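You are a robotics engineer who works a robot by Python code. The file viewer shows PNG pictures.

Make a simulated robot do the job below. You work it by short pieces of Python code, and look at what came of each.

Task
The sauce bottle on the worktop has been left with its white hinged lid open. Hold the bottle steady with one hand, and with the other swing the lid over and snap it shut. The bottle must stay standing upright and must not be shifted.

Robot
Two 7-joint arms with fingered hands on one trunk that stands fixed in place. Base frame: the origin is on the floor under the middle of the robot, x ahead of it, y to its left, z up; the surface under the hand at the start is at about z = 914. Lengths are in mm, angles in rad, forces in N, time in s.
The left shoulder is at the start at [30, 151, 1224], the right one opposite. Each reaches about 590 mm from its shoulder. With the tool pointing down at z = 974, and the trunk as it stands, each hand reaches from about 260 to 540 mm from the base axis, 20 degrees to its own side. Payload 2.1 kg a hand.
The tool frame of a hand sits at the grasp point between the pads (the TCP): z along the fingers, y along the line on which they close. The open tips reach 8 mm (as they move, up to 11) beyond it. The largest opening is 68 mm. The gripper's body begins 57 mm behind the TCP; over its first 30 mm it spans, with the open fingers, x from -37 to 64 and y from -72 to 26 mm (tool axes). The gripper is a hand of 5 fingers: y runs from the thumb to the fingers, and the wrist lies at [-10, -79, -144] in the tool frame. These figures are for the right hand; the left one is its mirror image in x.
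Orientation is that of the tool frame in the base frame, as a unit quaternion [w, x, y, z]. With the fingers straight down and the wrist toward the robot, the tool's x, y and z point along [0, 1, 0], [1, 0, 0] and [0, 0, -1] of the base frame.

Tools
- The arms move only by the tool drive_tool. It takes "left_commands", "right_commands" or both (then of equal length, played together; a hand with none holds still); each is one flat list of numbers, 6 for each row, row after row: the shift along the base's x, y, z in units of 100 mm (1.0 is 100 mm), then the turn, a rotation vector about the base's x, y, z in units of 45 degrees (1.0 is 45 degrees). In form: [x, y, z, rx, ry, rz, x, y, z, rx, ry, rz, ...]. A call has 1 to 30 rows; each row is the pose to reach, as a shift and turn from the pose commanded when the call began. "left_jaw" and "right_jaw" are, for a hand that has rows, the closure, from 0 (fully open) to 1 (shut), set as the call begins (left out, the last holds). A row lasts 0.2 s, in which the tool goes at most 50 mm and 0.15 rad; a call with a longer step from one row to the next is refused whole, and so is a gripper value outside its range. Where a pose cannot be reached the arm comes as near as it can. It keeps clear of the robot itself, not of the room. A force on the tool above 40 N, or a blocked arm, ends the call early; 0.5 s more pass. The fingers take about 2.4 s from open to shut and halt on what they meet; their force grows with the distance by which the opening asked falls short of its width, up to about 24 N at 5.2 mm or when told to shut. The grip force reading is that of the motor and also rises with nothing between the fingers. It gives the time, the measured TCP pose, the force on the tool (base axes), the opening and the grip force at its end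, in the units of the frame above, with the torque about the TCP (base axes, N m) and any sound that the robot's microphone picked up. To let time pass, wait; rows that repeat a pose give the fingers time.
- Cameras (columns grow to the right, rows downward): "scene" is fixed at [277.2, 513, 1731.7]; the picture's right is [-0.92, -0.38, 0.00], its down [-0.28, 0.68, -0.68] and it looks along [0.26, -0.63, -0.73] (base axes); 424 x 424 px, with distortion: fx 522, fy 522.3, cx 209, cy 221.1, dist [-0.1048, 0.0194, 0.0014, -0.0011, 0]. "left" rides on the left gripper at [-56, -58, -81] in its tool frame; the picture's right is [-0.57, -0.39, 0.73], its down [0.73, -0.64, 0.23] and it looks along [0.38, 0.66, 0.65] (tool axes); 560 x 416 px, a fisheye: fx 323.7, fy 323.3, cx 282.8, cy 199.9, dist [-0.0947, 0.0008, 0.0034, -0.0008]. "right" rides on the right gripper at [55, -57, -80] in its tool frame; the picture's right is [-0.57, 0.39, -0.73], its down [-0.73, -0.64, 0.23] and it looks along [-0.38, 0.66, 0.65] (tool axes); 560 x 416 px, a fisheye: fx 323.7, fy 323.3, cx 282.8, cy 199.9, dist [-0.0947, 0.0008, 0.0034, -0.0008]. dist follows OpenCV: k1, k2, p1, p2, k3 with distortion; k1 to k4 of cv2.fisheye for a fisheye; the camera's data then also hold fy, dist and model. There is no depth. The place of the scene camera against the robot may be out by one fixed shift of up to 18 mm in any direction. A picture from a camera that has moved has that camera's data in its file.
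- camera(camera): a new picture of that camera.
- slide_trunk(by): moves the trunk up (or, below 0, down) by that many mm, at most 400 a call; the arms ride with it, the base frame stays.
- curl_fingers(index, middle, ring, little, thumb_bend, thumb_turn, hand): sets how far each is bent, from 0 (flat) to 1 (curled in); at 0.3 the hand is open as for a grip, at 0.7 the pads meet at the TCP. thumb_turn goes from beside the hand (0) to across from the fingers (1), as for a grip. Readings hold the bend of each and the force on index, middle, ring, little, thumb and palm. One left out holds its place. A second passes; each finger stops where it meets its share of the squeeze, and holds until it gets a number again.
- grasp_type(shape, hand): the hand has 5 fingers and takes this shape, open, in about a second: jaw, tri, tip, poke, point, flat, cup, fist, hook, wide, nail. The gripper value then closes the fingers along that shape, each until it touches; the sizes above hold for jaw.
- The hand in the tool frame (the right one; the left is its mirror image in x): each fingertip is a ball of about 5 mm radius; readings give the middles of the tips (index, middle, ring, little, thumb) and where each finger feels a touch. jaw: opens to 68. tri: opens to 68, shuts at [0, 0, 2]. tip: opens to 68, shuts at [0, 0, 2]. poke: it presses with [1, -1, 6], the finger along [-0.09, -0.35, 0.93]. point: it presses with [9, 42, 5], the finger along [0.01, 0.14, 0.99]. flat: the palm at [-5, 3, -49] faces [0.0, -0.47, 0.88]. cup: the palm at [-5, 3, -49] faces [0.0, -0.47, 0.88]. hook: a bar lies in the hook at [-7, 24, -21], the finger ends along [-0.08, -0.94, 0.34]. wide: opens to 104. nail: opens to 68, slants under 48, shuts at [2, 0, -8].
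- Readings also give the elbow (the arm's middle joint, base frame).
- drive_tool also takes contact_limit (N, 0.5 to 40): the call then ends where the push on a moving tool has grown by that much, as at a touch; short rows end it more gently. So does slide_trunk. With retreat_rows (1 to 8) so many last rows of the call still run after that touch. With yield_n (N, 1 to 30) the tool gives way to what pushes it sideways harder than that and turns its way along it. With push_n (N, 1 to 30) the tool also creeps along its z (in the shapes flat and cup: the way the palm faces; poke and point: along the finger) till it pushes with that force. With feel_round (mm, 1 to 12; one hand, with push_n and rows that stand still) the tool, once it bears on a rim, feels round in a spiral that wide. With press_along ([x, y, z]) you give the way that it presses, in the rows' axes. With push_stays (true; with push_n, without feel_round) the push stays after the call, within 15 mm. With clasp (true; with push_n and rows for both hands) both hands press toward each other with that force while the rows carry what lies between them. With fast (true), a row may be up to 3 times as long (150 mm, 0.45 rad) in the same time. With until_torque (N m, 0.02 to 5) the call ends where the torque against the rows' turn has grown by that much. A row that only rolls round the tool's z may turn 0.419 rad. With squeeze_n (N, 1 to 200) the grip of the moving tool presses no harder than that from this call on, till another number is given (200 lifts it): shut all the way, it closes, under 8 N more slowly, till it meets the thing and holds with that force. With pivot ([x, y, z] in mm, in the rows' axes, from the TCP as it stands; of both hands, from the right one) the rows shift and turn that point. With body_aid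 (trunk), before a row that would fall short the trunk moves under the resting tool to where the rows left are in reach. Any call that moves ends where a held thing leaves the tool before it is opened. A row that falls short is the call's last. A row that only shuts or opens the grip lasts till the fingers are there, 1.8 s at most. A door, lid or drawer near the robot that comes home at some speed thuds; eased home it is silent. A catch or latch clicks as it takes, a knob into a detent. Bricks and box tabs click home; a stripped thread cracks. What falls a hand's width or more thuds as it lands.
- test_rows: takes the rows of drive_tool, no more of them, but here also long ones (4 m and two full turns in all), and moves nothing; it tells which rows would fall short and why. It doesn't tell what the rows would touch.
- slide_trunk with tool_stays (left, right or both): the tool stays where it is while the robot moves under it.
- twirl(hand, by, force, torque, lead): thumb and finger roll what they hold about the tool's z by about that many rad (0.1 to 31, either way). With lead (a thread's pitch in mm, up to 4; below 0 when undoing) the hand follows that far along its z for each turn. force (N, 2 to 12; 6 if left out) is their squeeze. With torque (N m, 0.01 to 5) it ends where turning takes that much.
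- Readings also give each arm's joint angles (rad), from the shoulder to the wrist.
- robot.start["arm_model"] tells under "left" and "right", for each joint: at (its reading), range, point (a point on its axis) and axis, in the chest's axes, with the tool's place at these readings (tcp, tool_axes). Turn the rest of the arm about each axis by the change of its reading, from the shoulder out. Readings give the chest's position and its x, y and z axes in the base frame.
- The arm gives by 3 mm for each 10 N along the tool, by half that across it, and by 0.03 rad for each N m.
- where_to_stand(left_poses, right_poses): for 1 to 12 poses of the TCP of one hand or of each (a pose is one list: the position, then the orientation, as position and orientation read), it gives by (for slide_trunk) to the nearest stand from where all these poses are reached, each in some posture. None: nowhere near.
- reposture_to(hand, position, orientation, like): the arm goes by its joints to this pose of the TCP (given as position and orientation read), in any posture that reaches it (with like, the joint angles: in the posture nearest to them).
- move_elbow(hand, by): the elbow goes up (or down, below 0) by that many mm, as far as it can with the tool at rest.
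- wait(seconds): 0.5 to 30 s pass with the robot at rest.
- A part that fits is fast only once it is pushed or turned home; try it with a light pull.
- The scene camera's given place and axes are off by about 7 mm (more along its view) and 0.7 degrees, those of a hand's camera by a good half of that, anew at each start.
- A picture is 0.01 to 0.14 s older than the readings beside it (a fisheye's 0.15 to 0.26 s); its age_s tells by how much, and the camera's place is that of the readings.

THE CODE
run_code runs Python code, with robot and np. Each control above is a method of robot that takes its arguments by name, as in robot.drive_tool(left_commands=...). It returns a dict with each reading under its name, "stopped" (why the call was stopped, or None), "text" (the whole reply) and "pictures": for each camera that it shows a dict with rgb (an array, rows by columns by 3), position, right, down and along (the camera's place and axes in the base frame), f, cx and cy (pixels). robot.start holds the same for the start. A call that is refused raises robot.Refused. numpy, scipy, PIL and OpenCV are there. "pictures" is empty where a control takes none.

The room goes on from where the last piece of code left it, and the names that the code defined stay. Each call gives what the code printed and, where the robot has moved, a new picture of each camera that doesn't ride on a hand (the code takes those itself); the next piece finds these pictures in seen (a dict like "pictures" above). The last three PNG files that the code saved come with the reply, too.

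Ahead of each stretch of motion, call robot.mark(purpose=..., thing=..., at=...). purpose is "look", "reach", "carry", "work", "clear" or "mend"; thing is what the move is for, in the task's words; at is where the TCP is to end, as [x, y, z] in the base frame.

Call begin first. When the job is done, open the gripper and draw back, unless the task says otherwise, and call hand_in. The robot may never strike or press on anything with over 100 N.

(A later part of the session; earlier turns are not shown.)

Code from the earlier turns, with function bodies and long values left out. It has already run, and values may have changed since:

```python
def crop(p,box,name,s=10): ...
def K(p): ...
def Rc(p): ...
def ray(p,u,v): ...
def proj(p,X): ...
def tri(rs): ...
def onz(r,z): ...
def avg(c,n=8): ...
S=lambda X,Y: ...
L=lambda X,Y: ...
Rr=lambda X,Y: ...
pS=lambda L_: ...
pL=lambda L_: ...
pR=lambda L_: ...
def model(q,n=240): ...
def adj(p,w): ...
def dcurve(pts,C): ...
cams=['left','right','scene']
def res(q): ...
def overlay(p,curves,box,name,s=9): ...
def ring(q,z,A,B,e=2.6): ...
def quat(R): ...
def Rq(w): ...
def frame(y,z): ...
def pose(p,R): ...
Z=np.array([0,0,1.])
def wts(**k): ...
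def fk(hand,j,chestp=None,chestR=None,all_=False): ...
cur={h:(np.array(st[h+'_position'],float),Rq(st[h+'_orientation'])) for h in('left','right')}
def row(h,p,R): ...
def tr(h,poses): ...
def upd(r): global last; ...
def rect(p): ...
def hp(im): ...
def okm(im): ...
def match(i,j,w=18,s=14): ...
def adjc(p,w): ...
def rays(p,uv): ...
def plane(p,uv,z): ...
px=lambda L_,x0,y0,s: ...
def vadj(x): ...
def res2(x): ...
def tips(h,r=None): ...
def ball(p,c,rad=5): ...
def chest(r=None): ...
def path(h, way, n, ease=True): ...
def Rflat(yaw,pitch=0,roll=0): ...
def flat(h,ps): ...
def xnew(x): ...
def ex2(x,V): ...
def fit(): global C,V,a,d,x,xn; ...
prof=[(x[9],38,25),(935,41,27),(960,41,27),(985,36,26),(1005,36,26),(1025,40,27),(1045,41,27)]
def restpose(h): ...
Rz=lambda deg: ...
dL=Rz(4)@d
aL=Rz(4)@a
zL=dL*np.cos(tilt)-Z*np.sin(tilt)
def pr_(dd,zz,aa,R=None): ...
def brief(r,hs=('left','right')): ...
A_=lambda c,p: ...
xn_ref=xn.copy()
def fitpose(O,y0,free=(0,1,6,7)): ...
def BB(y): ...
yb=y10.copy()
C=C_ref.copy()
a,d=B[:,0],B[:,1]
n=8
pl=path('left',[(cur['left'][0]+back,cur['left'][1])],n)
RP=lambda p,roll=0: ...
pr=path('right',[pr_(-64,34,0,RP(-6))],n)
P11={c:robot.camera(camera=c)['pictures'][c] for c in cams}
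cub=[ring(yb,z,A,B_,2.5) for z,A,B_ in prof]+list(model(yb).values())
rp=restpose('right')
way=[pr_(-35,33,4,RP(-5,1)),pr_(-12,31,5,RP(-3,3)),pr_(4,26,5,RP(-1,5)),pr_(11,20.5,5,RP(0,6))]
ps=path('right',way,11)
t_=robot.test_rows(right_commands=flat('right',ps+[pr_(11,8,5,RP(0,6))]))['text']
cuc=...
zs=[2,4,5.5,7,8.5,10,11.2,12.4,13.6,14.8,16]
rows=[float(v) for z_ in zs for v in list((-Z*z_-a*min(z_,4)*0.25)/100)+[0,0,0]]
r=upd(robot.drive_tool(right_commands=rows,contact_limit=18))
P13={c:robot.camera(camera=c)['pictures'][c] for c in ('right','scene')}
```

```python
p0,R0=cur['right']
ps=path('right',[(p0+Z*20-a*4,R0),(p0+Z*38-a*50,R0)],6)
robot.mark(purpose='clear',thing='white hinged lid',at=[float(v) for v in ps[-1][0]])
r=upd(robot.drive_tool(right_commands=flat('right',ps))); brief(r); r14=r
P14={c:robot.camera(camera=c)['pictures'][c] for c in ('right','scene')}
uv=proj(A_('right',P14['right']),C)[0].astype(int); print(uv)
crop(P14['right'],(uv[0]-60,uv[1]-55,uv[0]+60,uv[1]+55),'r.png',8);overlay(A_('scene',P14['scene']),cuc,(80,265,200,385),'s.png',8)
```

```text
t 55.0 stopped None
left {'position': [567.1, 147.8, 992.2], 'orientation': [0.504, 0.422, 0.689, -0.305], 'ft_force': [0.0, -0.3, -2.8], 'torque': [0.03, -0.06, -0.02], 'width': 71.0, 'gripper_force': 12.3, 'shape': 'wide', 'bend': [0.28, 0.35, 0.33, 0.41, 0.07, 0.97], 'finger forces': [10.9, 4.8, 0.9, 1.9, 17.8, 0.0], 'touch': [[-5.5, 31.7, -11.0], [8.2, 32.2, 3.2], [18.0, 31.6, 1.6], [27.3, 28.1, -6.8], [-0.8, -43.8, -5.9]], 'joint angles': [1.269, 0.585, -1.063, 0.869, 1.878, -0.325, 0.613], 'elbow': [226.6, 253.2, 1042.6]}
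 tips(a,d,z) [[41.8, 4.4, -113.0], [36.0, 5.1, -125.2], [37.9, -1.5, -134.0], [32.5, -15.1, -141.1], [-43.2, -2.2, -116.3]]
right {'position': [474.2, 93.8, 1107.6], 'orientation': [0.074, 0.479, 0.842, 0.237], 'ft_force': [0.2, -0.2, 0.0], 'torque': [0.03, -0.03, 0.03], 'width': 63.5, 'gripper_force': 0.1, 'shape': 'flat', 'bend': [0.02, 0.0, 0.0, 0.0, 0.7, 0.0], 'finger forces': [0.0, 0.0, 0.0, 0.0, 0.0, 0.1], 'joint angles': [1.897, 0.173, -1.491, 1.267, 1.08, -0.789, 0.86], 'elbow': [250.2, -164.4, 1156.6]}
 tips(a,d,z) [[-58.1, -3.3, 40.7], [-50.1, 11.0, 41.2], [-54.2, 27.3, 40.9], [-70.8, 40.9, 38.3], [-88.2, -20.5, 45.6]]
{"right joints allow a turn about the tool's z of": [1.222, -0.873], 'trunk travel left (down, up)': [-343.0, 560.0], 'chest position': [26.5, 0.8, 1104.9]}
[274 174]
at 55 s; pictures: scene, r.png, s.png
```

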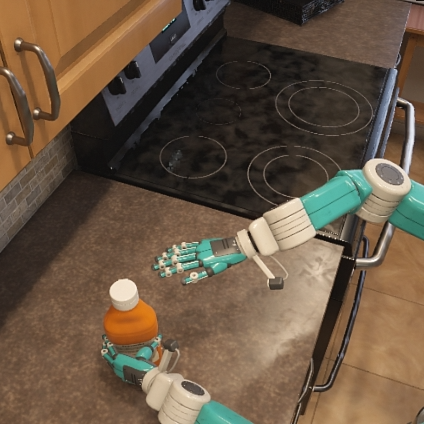

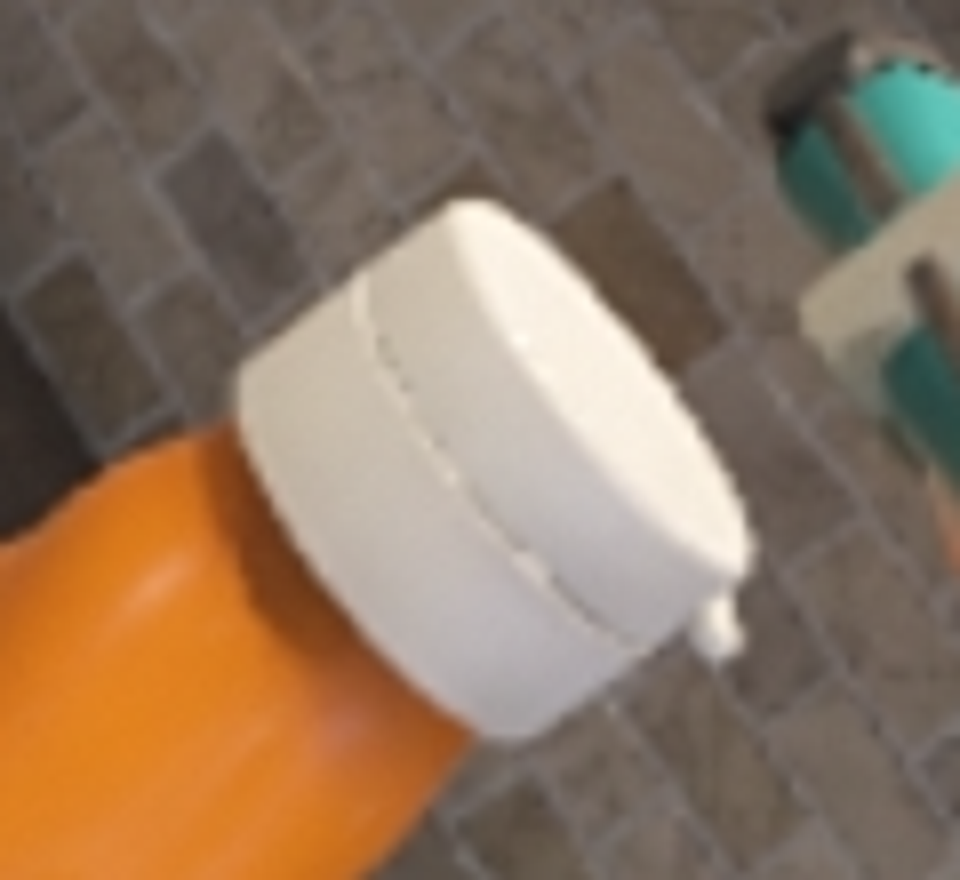

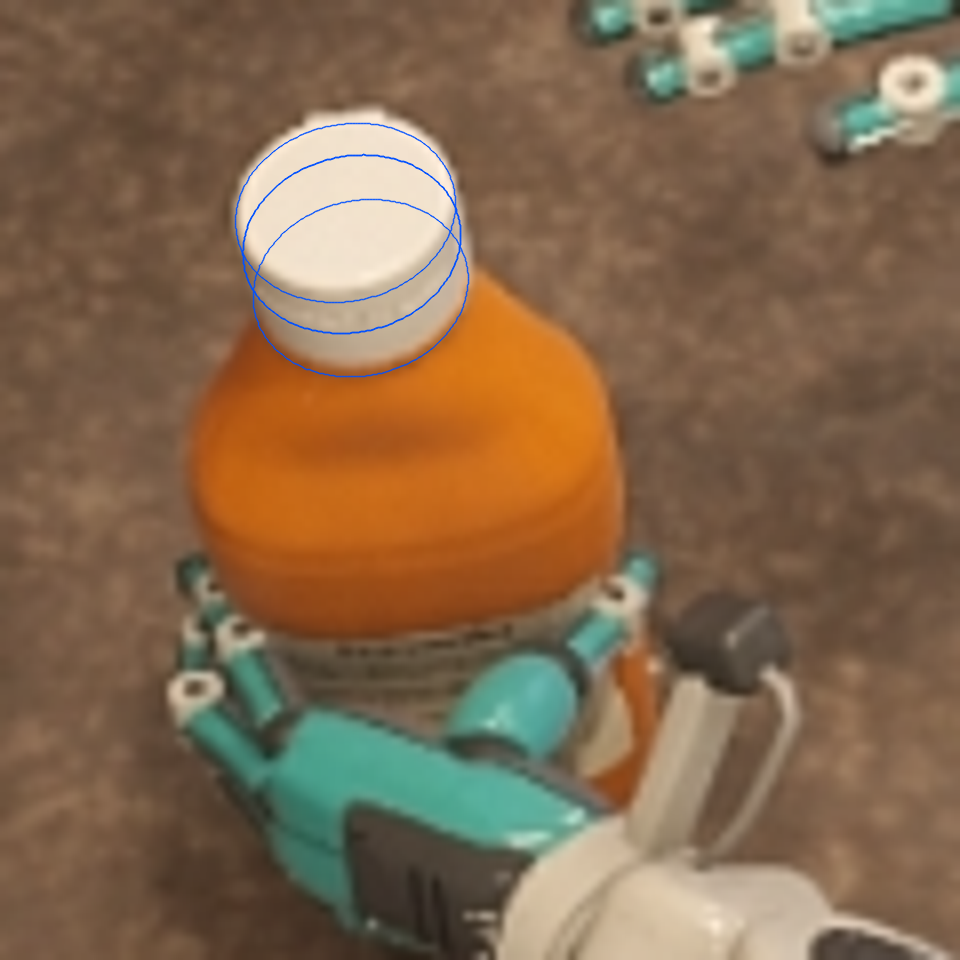

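```python
endL=cur['left'][0]-zL*125+Z*10
robot.mark(purpose='clear',thing='sauce bottle',at=[float(v) for v in endL])
r=upd(robot.drive_tool(left_commands=[0,0,-0.012,0,0,0]*4,left_jaw=0)); brief(r,('left',))
if r['left_width']>90 and max(r['left_finger forces'])<0.5:
    p0,R0=cur['left']; pl=path('left',[(p0-dL*40+Z*7,R0),(endL,R0)],8)
    p1,R1=cur['right']; pr=path('right',[(p1-a*75+Z*20+d*15,R1)],8)
    t_=robot.test_rows(left_commands=flat('left',pl),right_commands=flat('right',pr))['text']; print(t_)
    if t_.startswith('every'):
        r=upd(robot.drive_tool(left_commands=flat('left',pl),right_commands=flat('right',pr))); brief(r)
P15={c:robot.camera(camera=c)['pictures'][c] for c in cams}
yr=xn_ref.copy(); yr[7]=0
cuf=[ring(yr,z,A,B_,2.5) for z,A,B_ in (prof[0],prof[-1])]+list(model(yr).values())
overlay(A_('left',P15['left']),cuf,(0,0,560,416),'l.png',2);overlay(A_('right',P15['right']),cuf,(60,80,380,340),'r.png',3);overlay(A_('scene',P15['scene']),cuf,(80,265,200,385),'s.png',8)
```

```text
t 56.5 stopped None
left {'position': [568.0, 149.2, 991.6], 'orientation': [0.502, 0.421, 0.691, -0.306], 'ft_force': [-1.6, 0.8, -0.5], 'mean force': [-1.02, 0.2, -0.31], 'torque': [-0.01, -0.02, -0.04], 'width': 95.1, 'gripper_force': 0.1, 'shape': 'wide', 'bend': [0.08, 0.14, 0.11, 0.0, 0.0, 1.0], 'finger forces': [0.0, 0.0, 0.1, 0.0, 1.2, 0.0], 'touch': [None, None, None, None, [-0.1, -39.4, -14.6]], 'joint angles': [1.265, 0.574, -1.051, 0.85, 1.887, -0.333, 0.59], 'elbow': [223.9, 251.0, 1042.1]}
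 tips(a,d,z) [[60.6, -4.6, -110.5], [59.9, -7.4, -121.6], [60.0, -14.6, -132.0], [56.4, -31.0, -138.2], [-52.4, -13.3, -115.1]]
{"left joints allow a turn about the tool's z of": [0.0, 0.0], 'trunk travel left (down, up)': [-343.0, 560.0], 'chest position': [25.9, 1.4, 1104.7]}
at 58 s; pictures: scene, l.png, r.png, s.png
```

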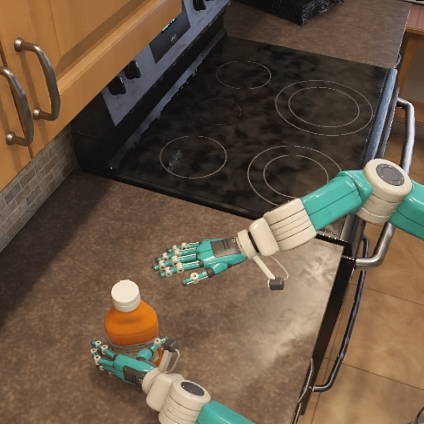

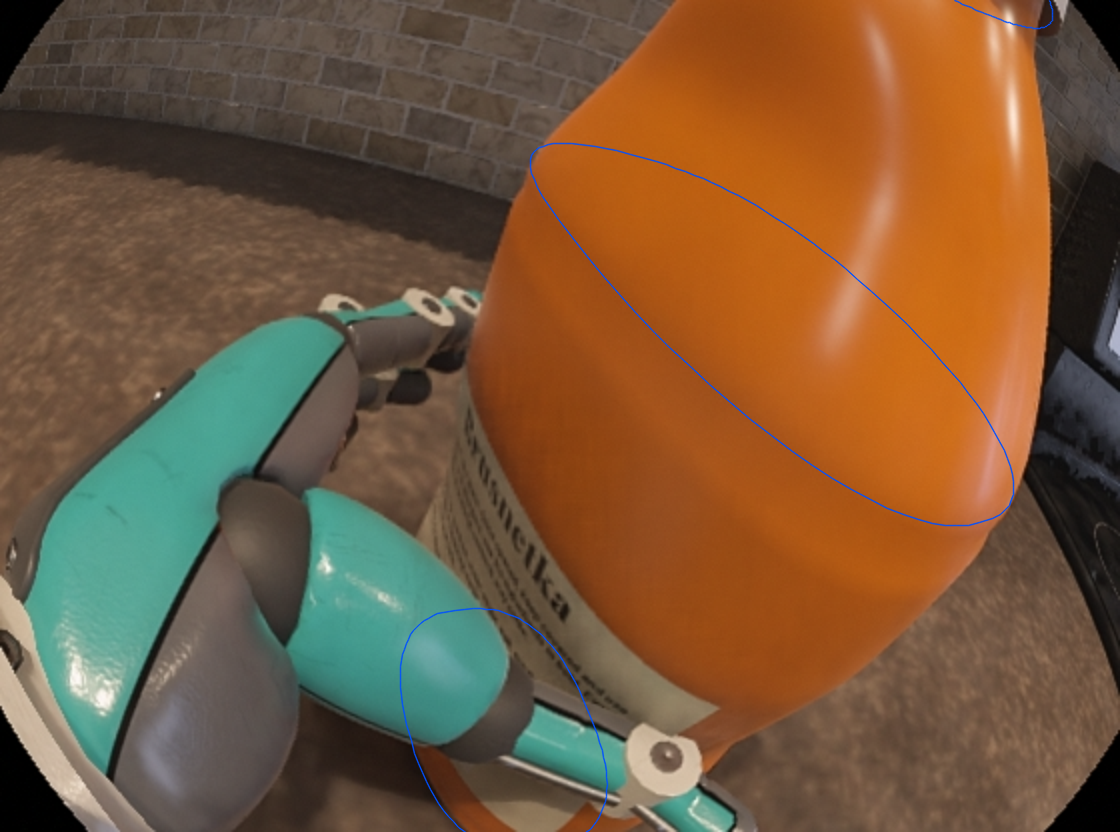

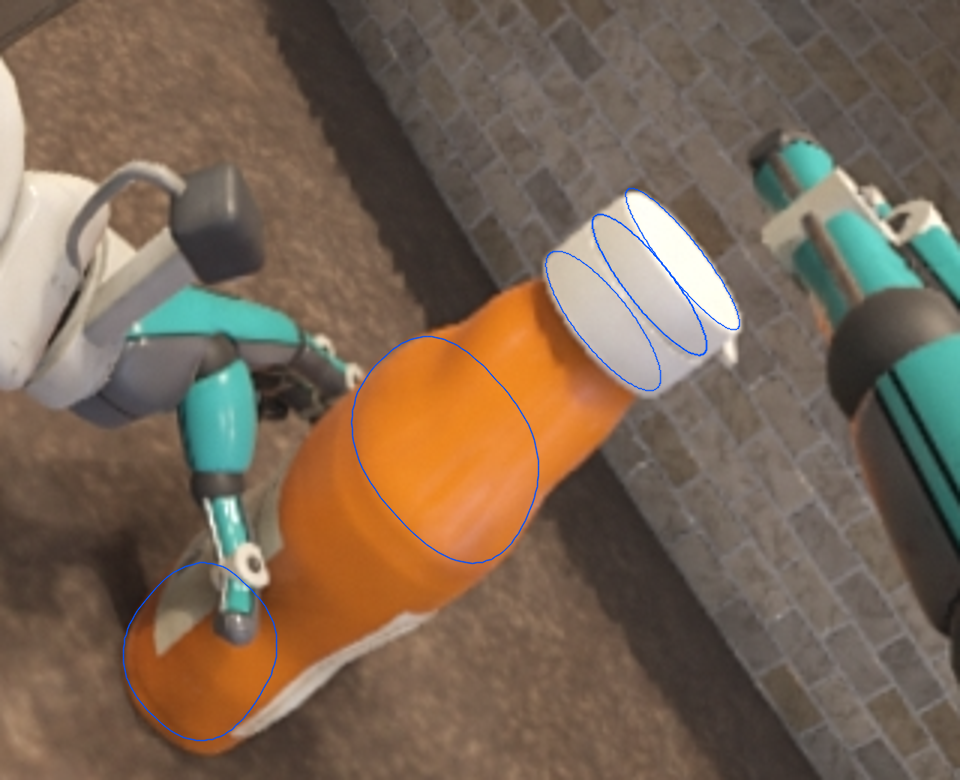

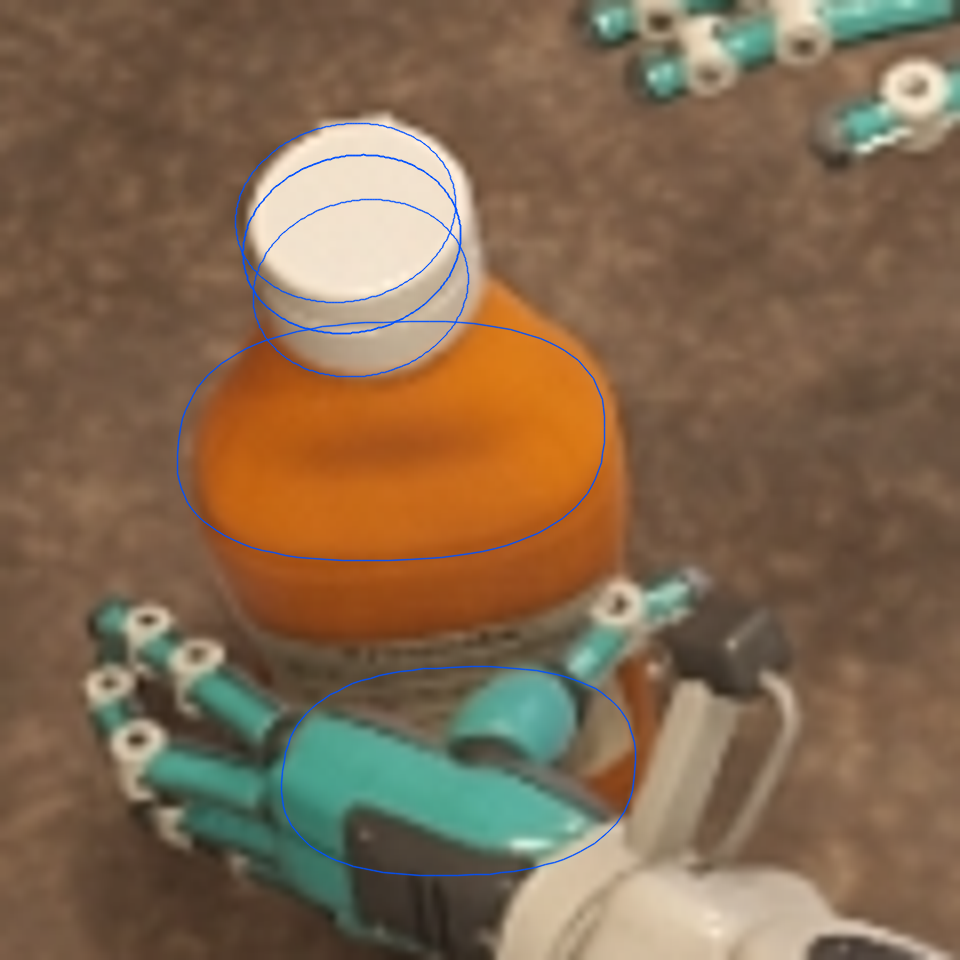

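```python
p0,R0=cur['left']
ks=[2,5,11,22,42,68,94,114,122]
pl=[(p0-dL*k-aL*min(k*0.6,5)+Z*max(0,k-8)*0.4,R0) for k in ks]
p1,R1=cur['right']; pr=path('right',[(p1-a*75+Z*20+d*15,R1)],len(ks))
t_=robot.test_rows(left_commands=flat('left',pl),right_commands=flat('right',pr))['text']; print(t_)
if t_.startswith('every'):
    robot.mark(purpose='clear',thing='sauce bottle',at=[float(v) for v in pl[-1][0]])
    r=upd(robot.drive_tool(left_commands=flat('left',pl),right_commands=flat('right',pr))); brief(r)
P15={c:robot.camera(camera=c)['pictures'][c] for c in cams}
overlay(A_('left',P15['left']),cuf[:2],(280,0,560,416),'l.png',3)
uv=proj(A_('right',P15['right']),C)[0].astype(int)
crop(P15['right'],(uv[0]-50,uv[1]-45,uv[0]+50,uv[1]+45),'r.png',9);overlay(A_('scene',P15['scene']),cuf,(80,265,200,385),'s.png',8)
```

```text
every row is in reach
left fingertips at the last pose, as now bent (base frame): [[550.0, 287.0, 1045.0], [547.0, 288.0, 1034.0], [544.0, 294.0, 1024.0], [533.0, 307.0, 1018.0], [448.0, 236.0, 1043.0]]
right fingertips at the last pose, as now bent (base frame): [[456.0, 73.0, 1172.0], [471.0, 64.0, 1171.0], [474.0, 48.0, 1170.0], [467.0, 27.0, 1168.0], [421.0, 73.0, 1175.0]]
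t 63.6 stopped None
left {'position': [501.8, 254.0, 1037.2], 'orientation': [0.502, 0.421, 0.691, -0.305], 'ft_force': [0.0, -0.7, 0.3], 'torque': [0.0, -0.01, 0.0], 'width': 95.5, 'gripper_force': 0.0, 'shape': 'wide', 'bend': [0.07, 0.14, 0.11, 0.0, 0.0, 1.0], 'finger forces': [0.0, 0.0, 0.0, 0.0, 0.1, 0.1], 'joint angles': [1.199, 1.047, -0.963, 1.206, 2.066, -0.49, 0.572], 'elbow': [158.6, 332.1, 1057.9]}
 tips(a,d,z) [[55.0, -129.4, -65.1], [53.9, -131.3, -75.9], [54.0, -138.4, -86.3], [50.4, -154.9, -92.5], [-57.9, -135.5, -68.8]]
right {'position': [418.1, 44.6, 1127.1], 'orientation': [0.074, 0.479, 0.842, 0.237], 'ft_force': [0.2, 0.4, -1.1], 'torque': [0.01, 0.03, -0.02], 'width': 63.5, 'gripper_force': 0.0, 'shape': 'flat', 'bend': [0.01, 0.0, 0.0, 0.0, 0.7, 0.0], 'finger forces': [0.1, 0.0, 0.1, 0.0, 0.1, 0.0], 'joint angles': [1.981, 0.489, -1.463, 1.758, 1.072, -0.932, 1.035], 'elbow': [234.0, -229.0, 1169.3]}
 tips(a,d,z) [[-130.9, 12.3, 62.2], [-123.1, 26.2, 60.7], [-127.2, 42.5, 60.4], [-143.8, 56.1, 57.8], [-161.3, -5.3, 65.1]]
{"left joints allow a turn about the tool's z of": [0.873, -1.222], "right joints allow a turn about the tool's z of": [2.094, -1.571], 'trunk travel left (down, up)': [-343.0, 560.0], 'chest position': [26.1, 1.5, 1104.6]}
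at 65 s; pictures: scene, l.png, r.png, s.png
```

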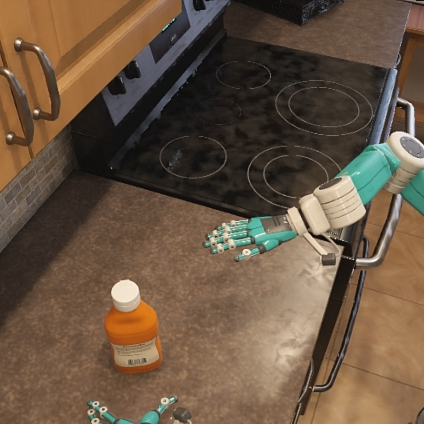

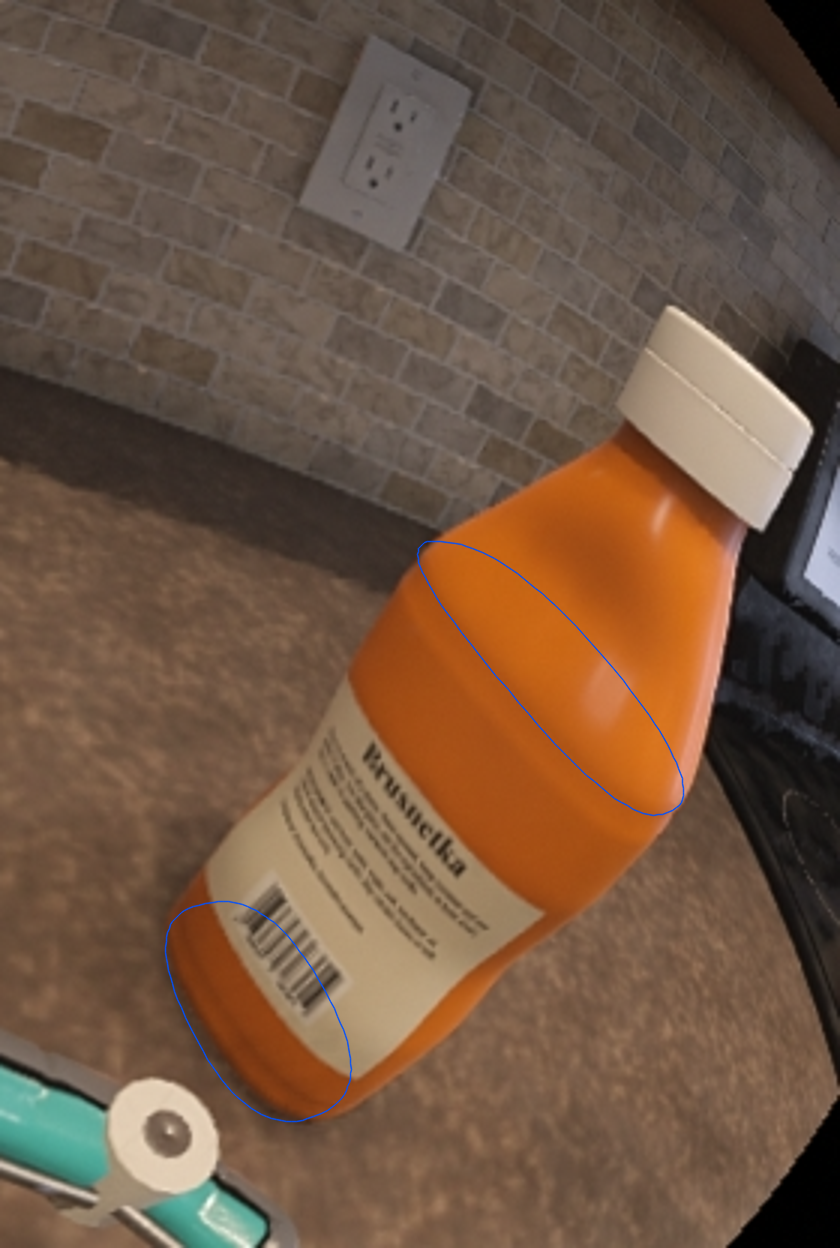

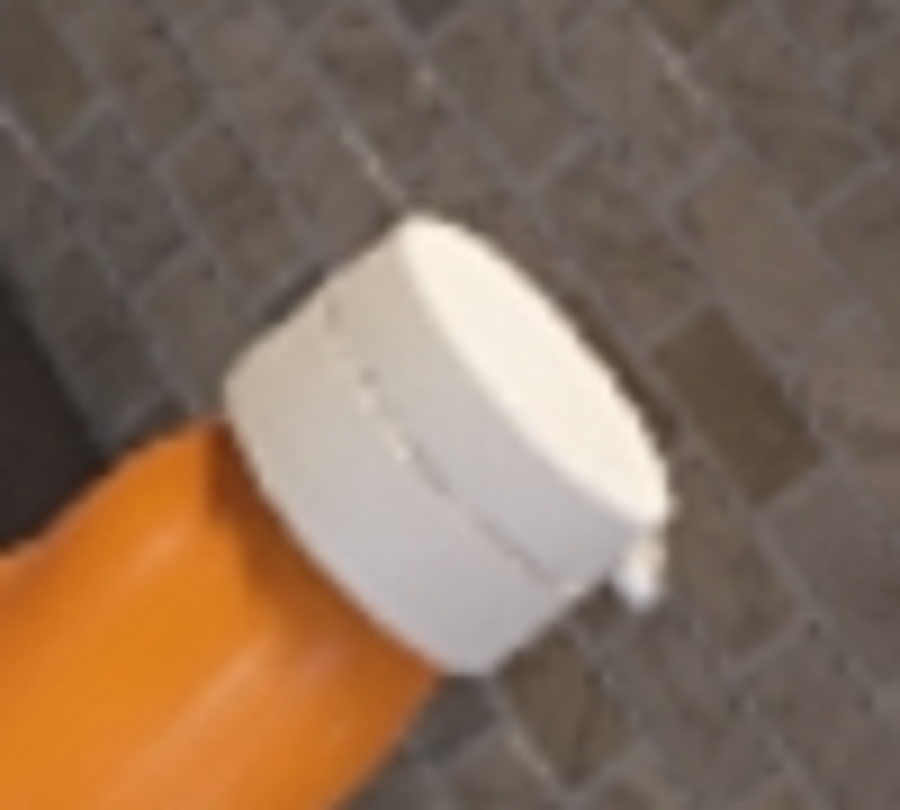

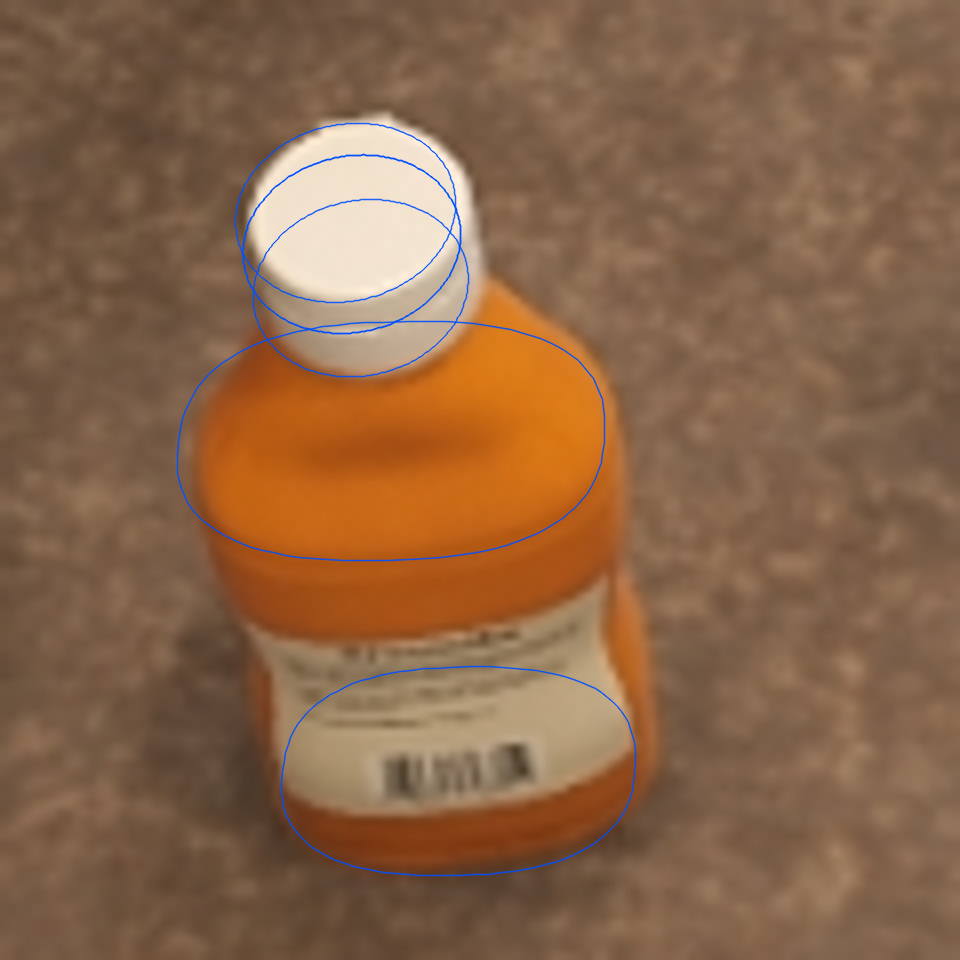

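Request:
hand_in()

```text
Handed in.
```

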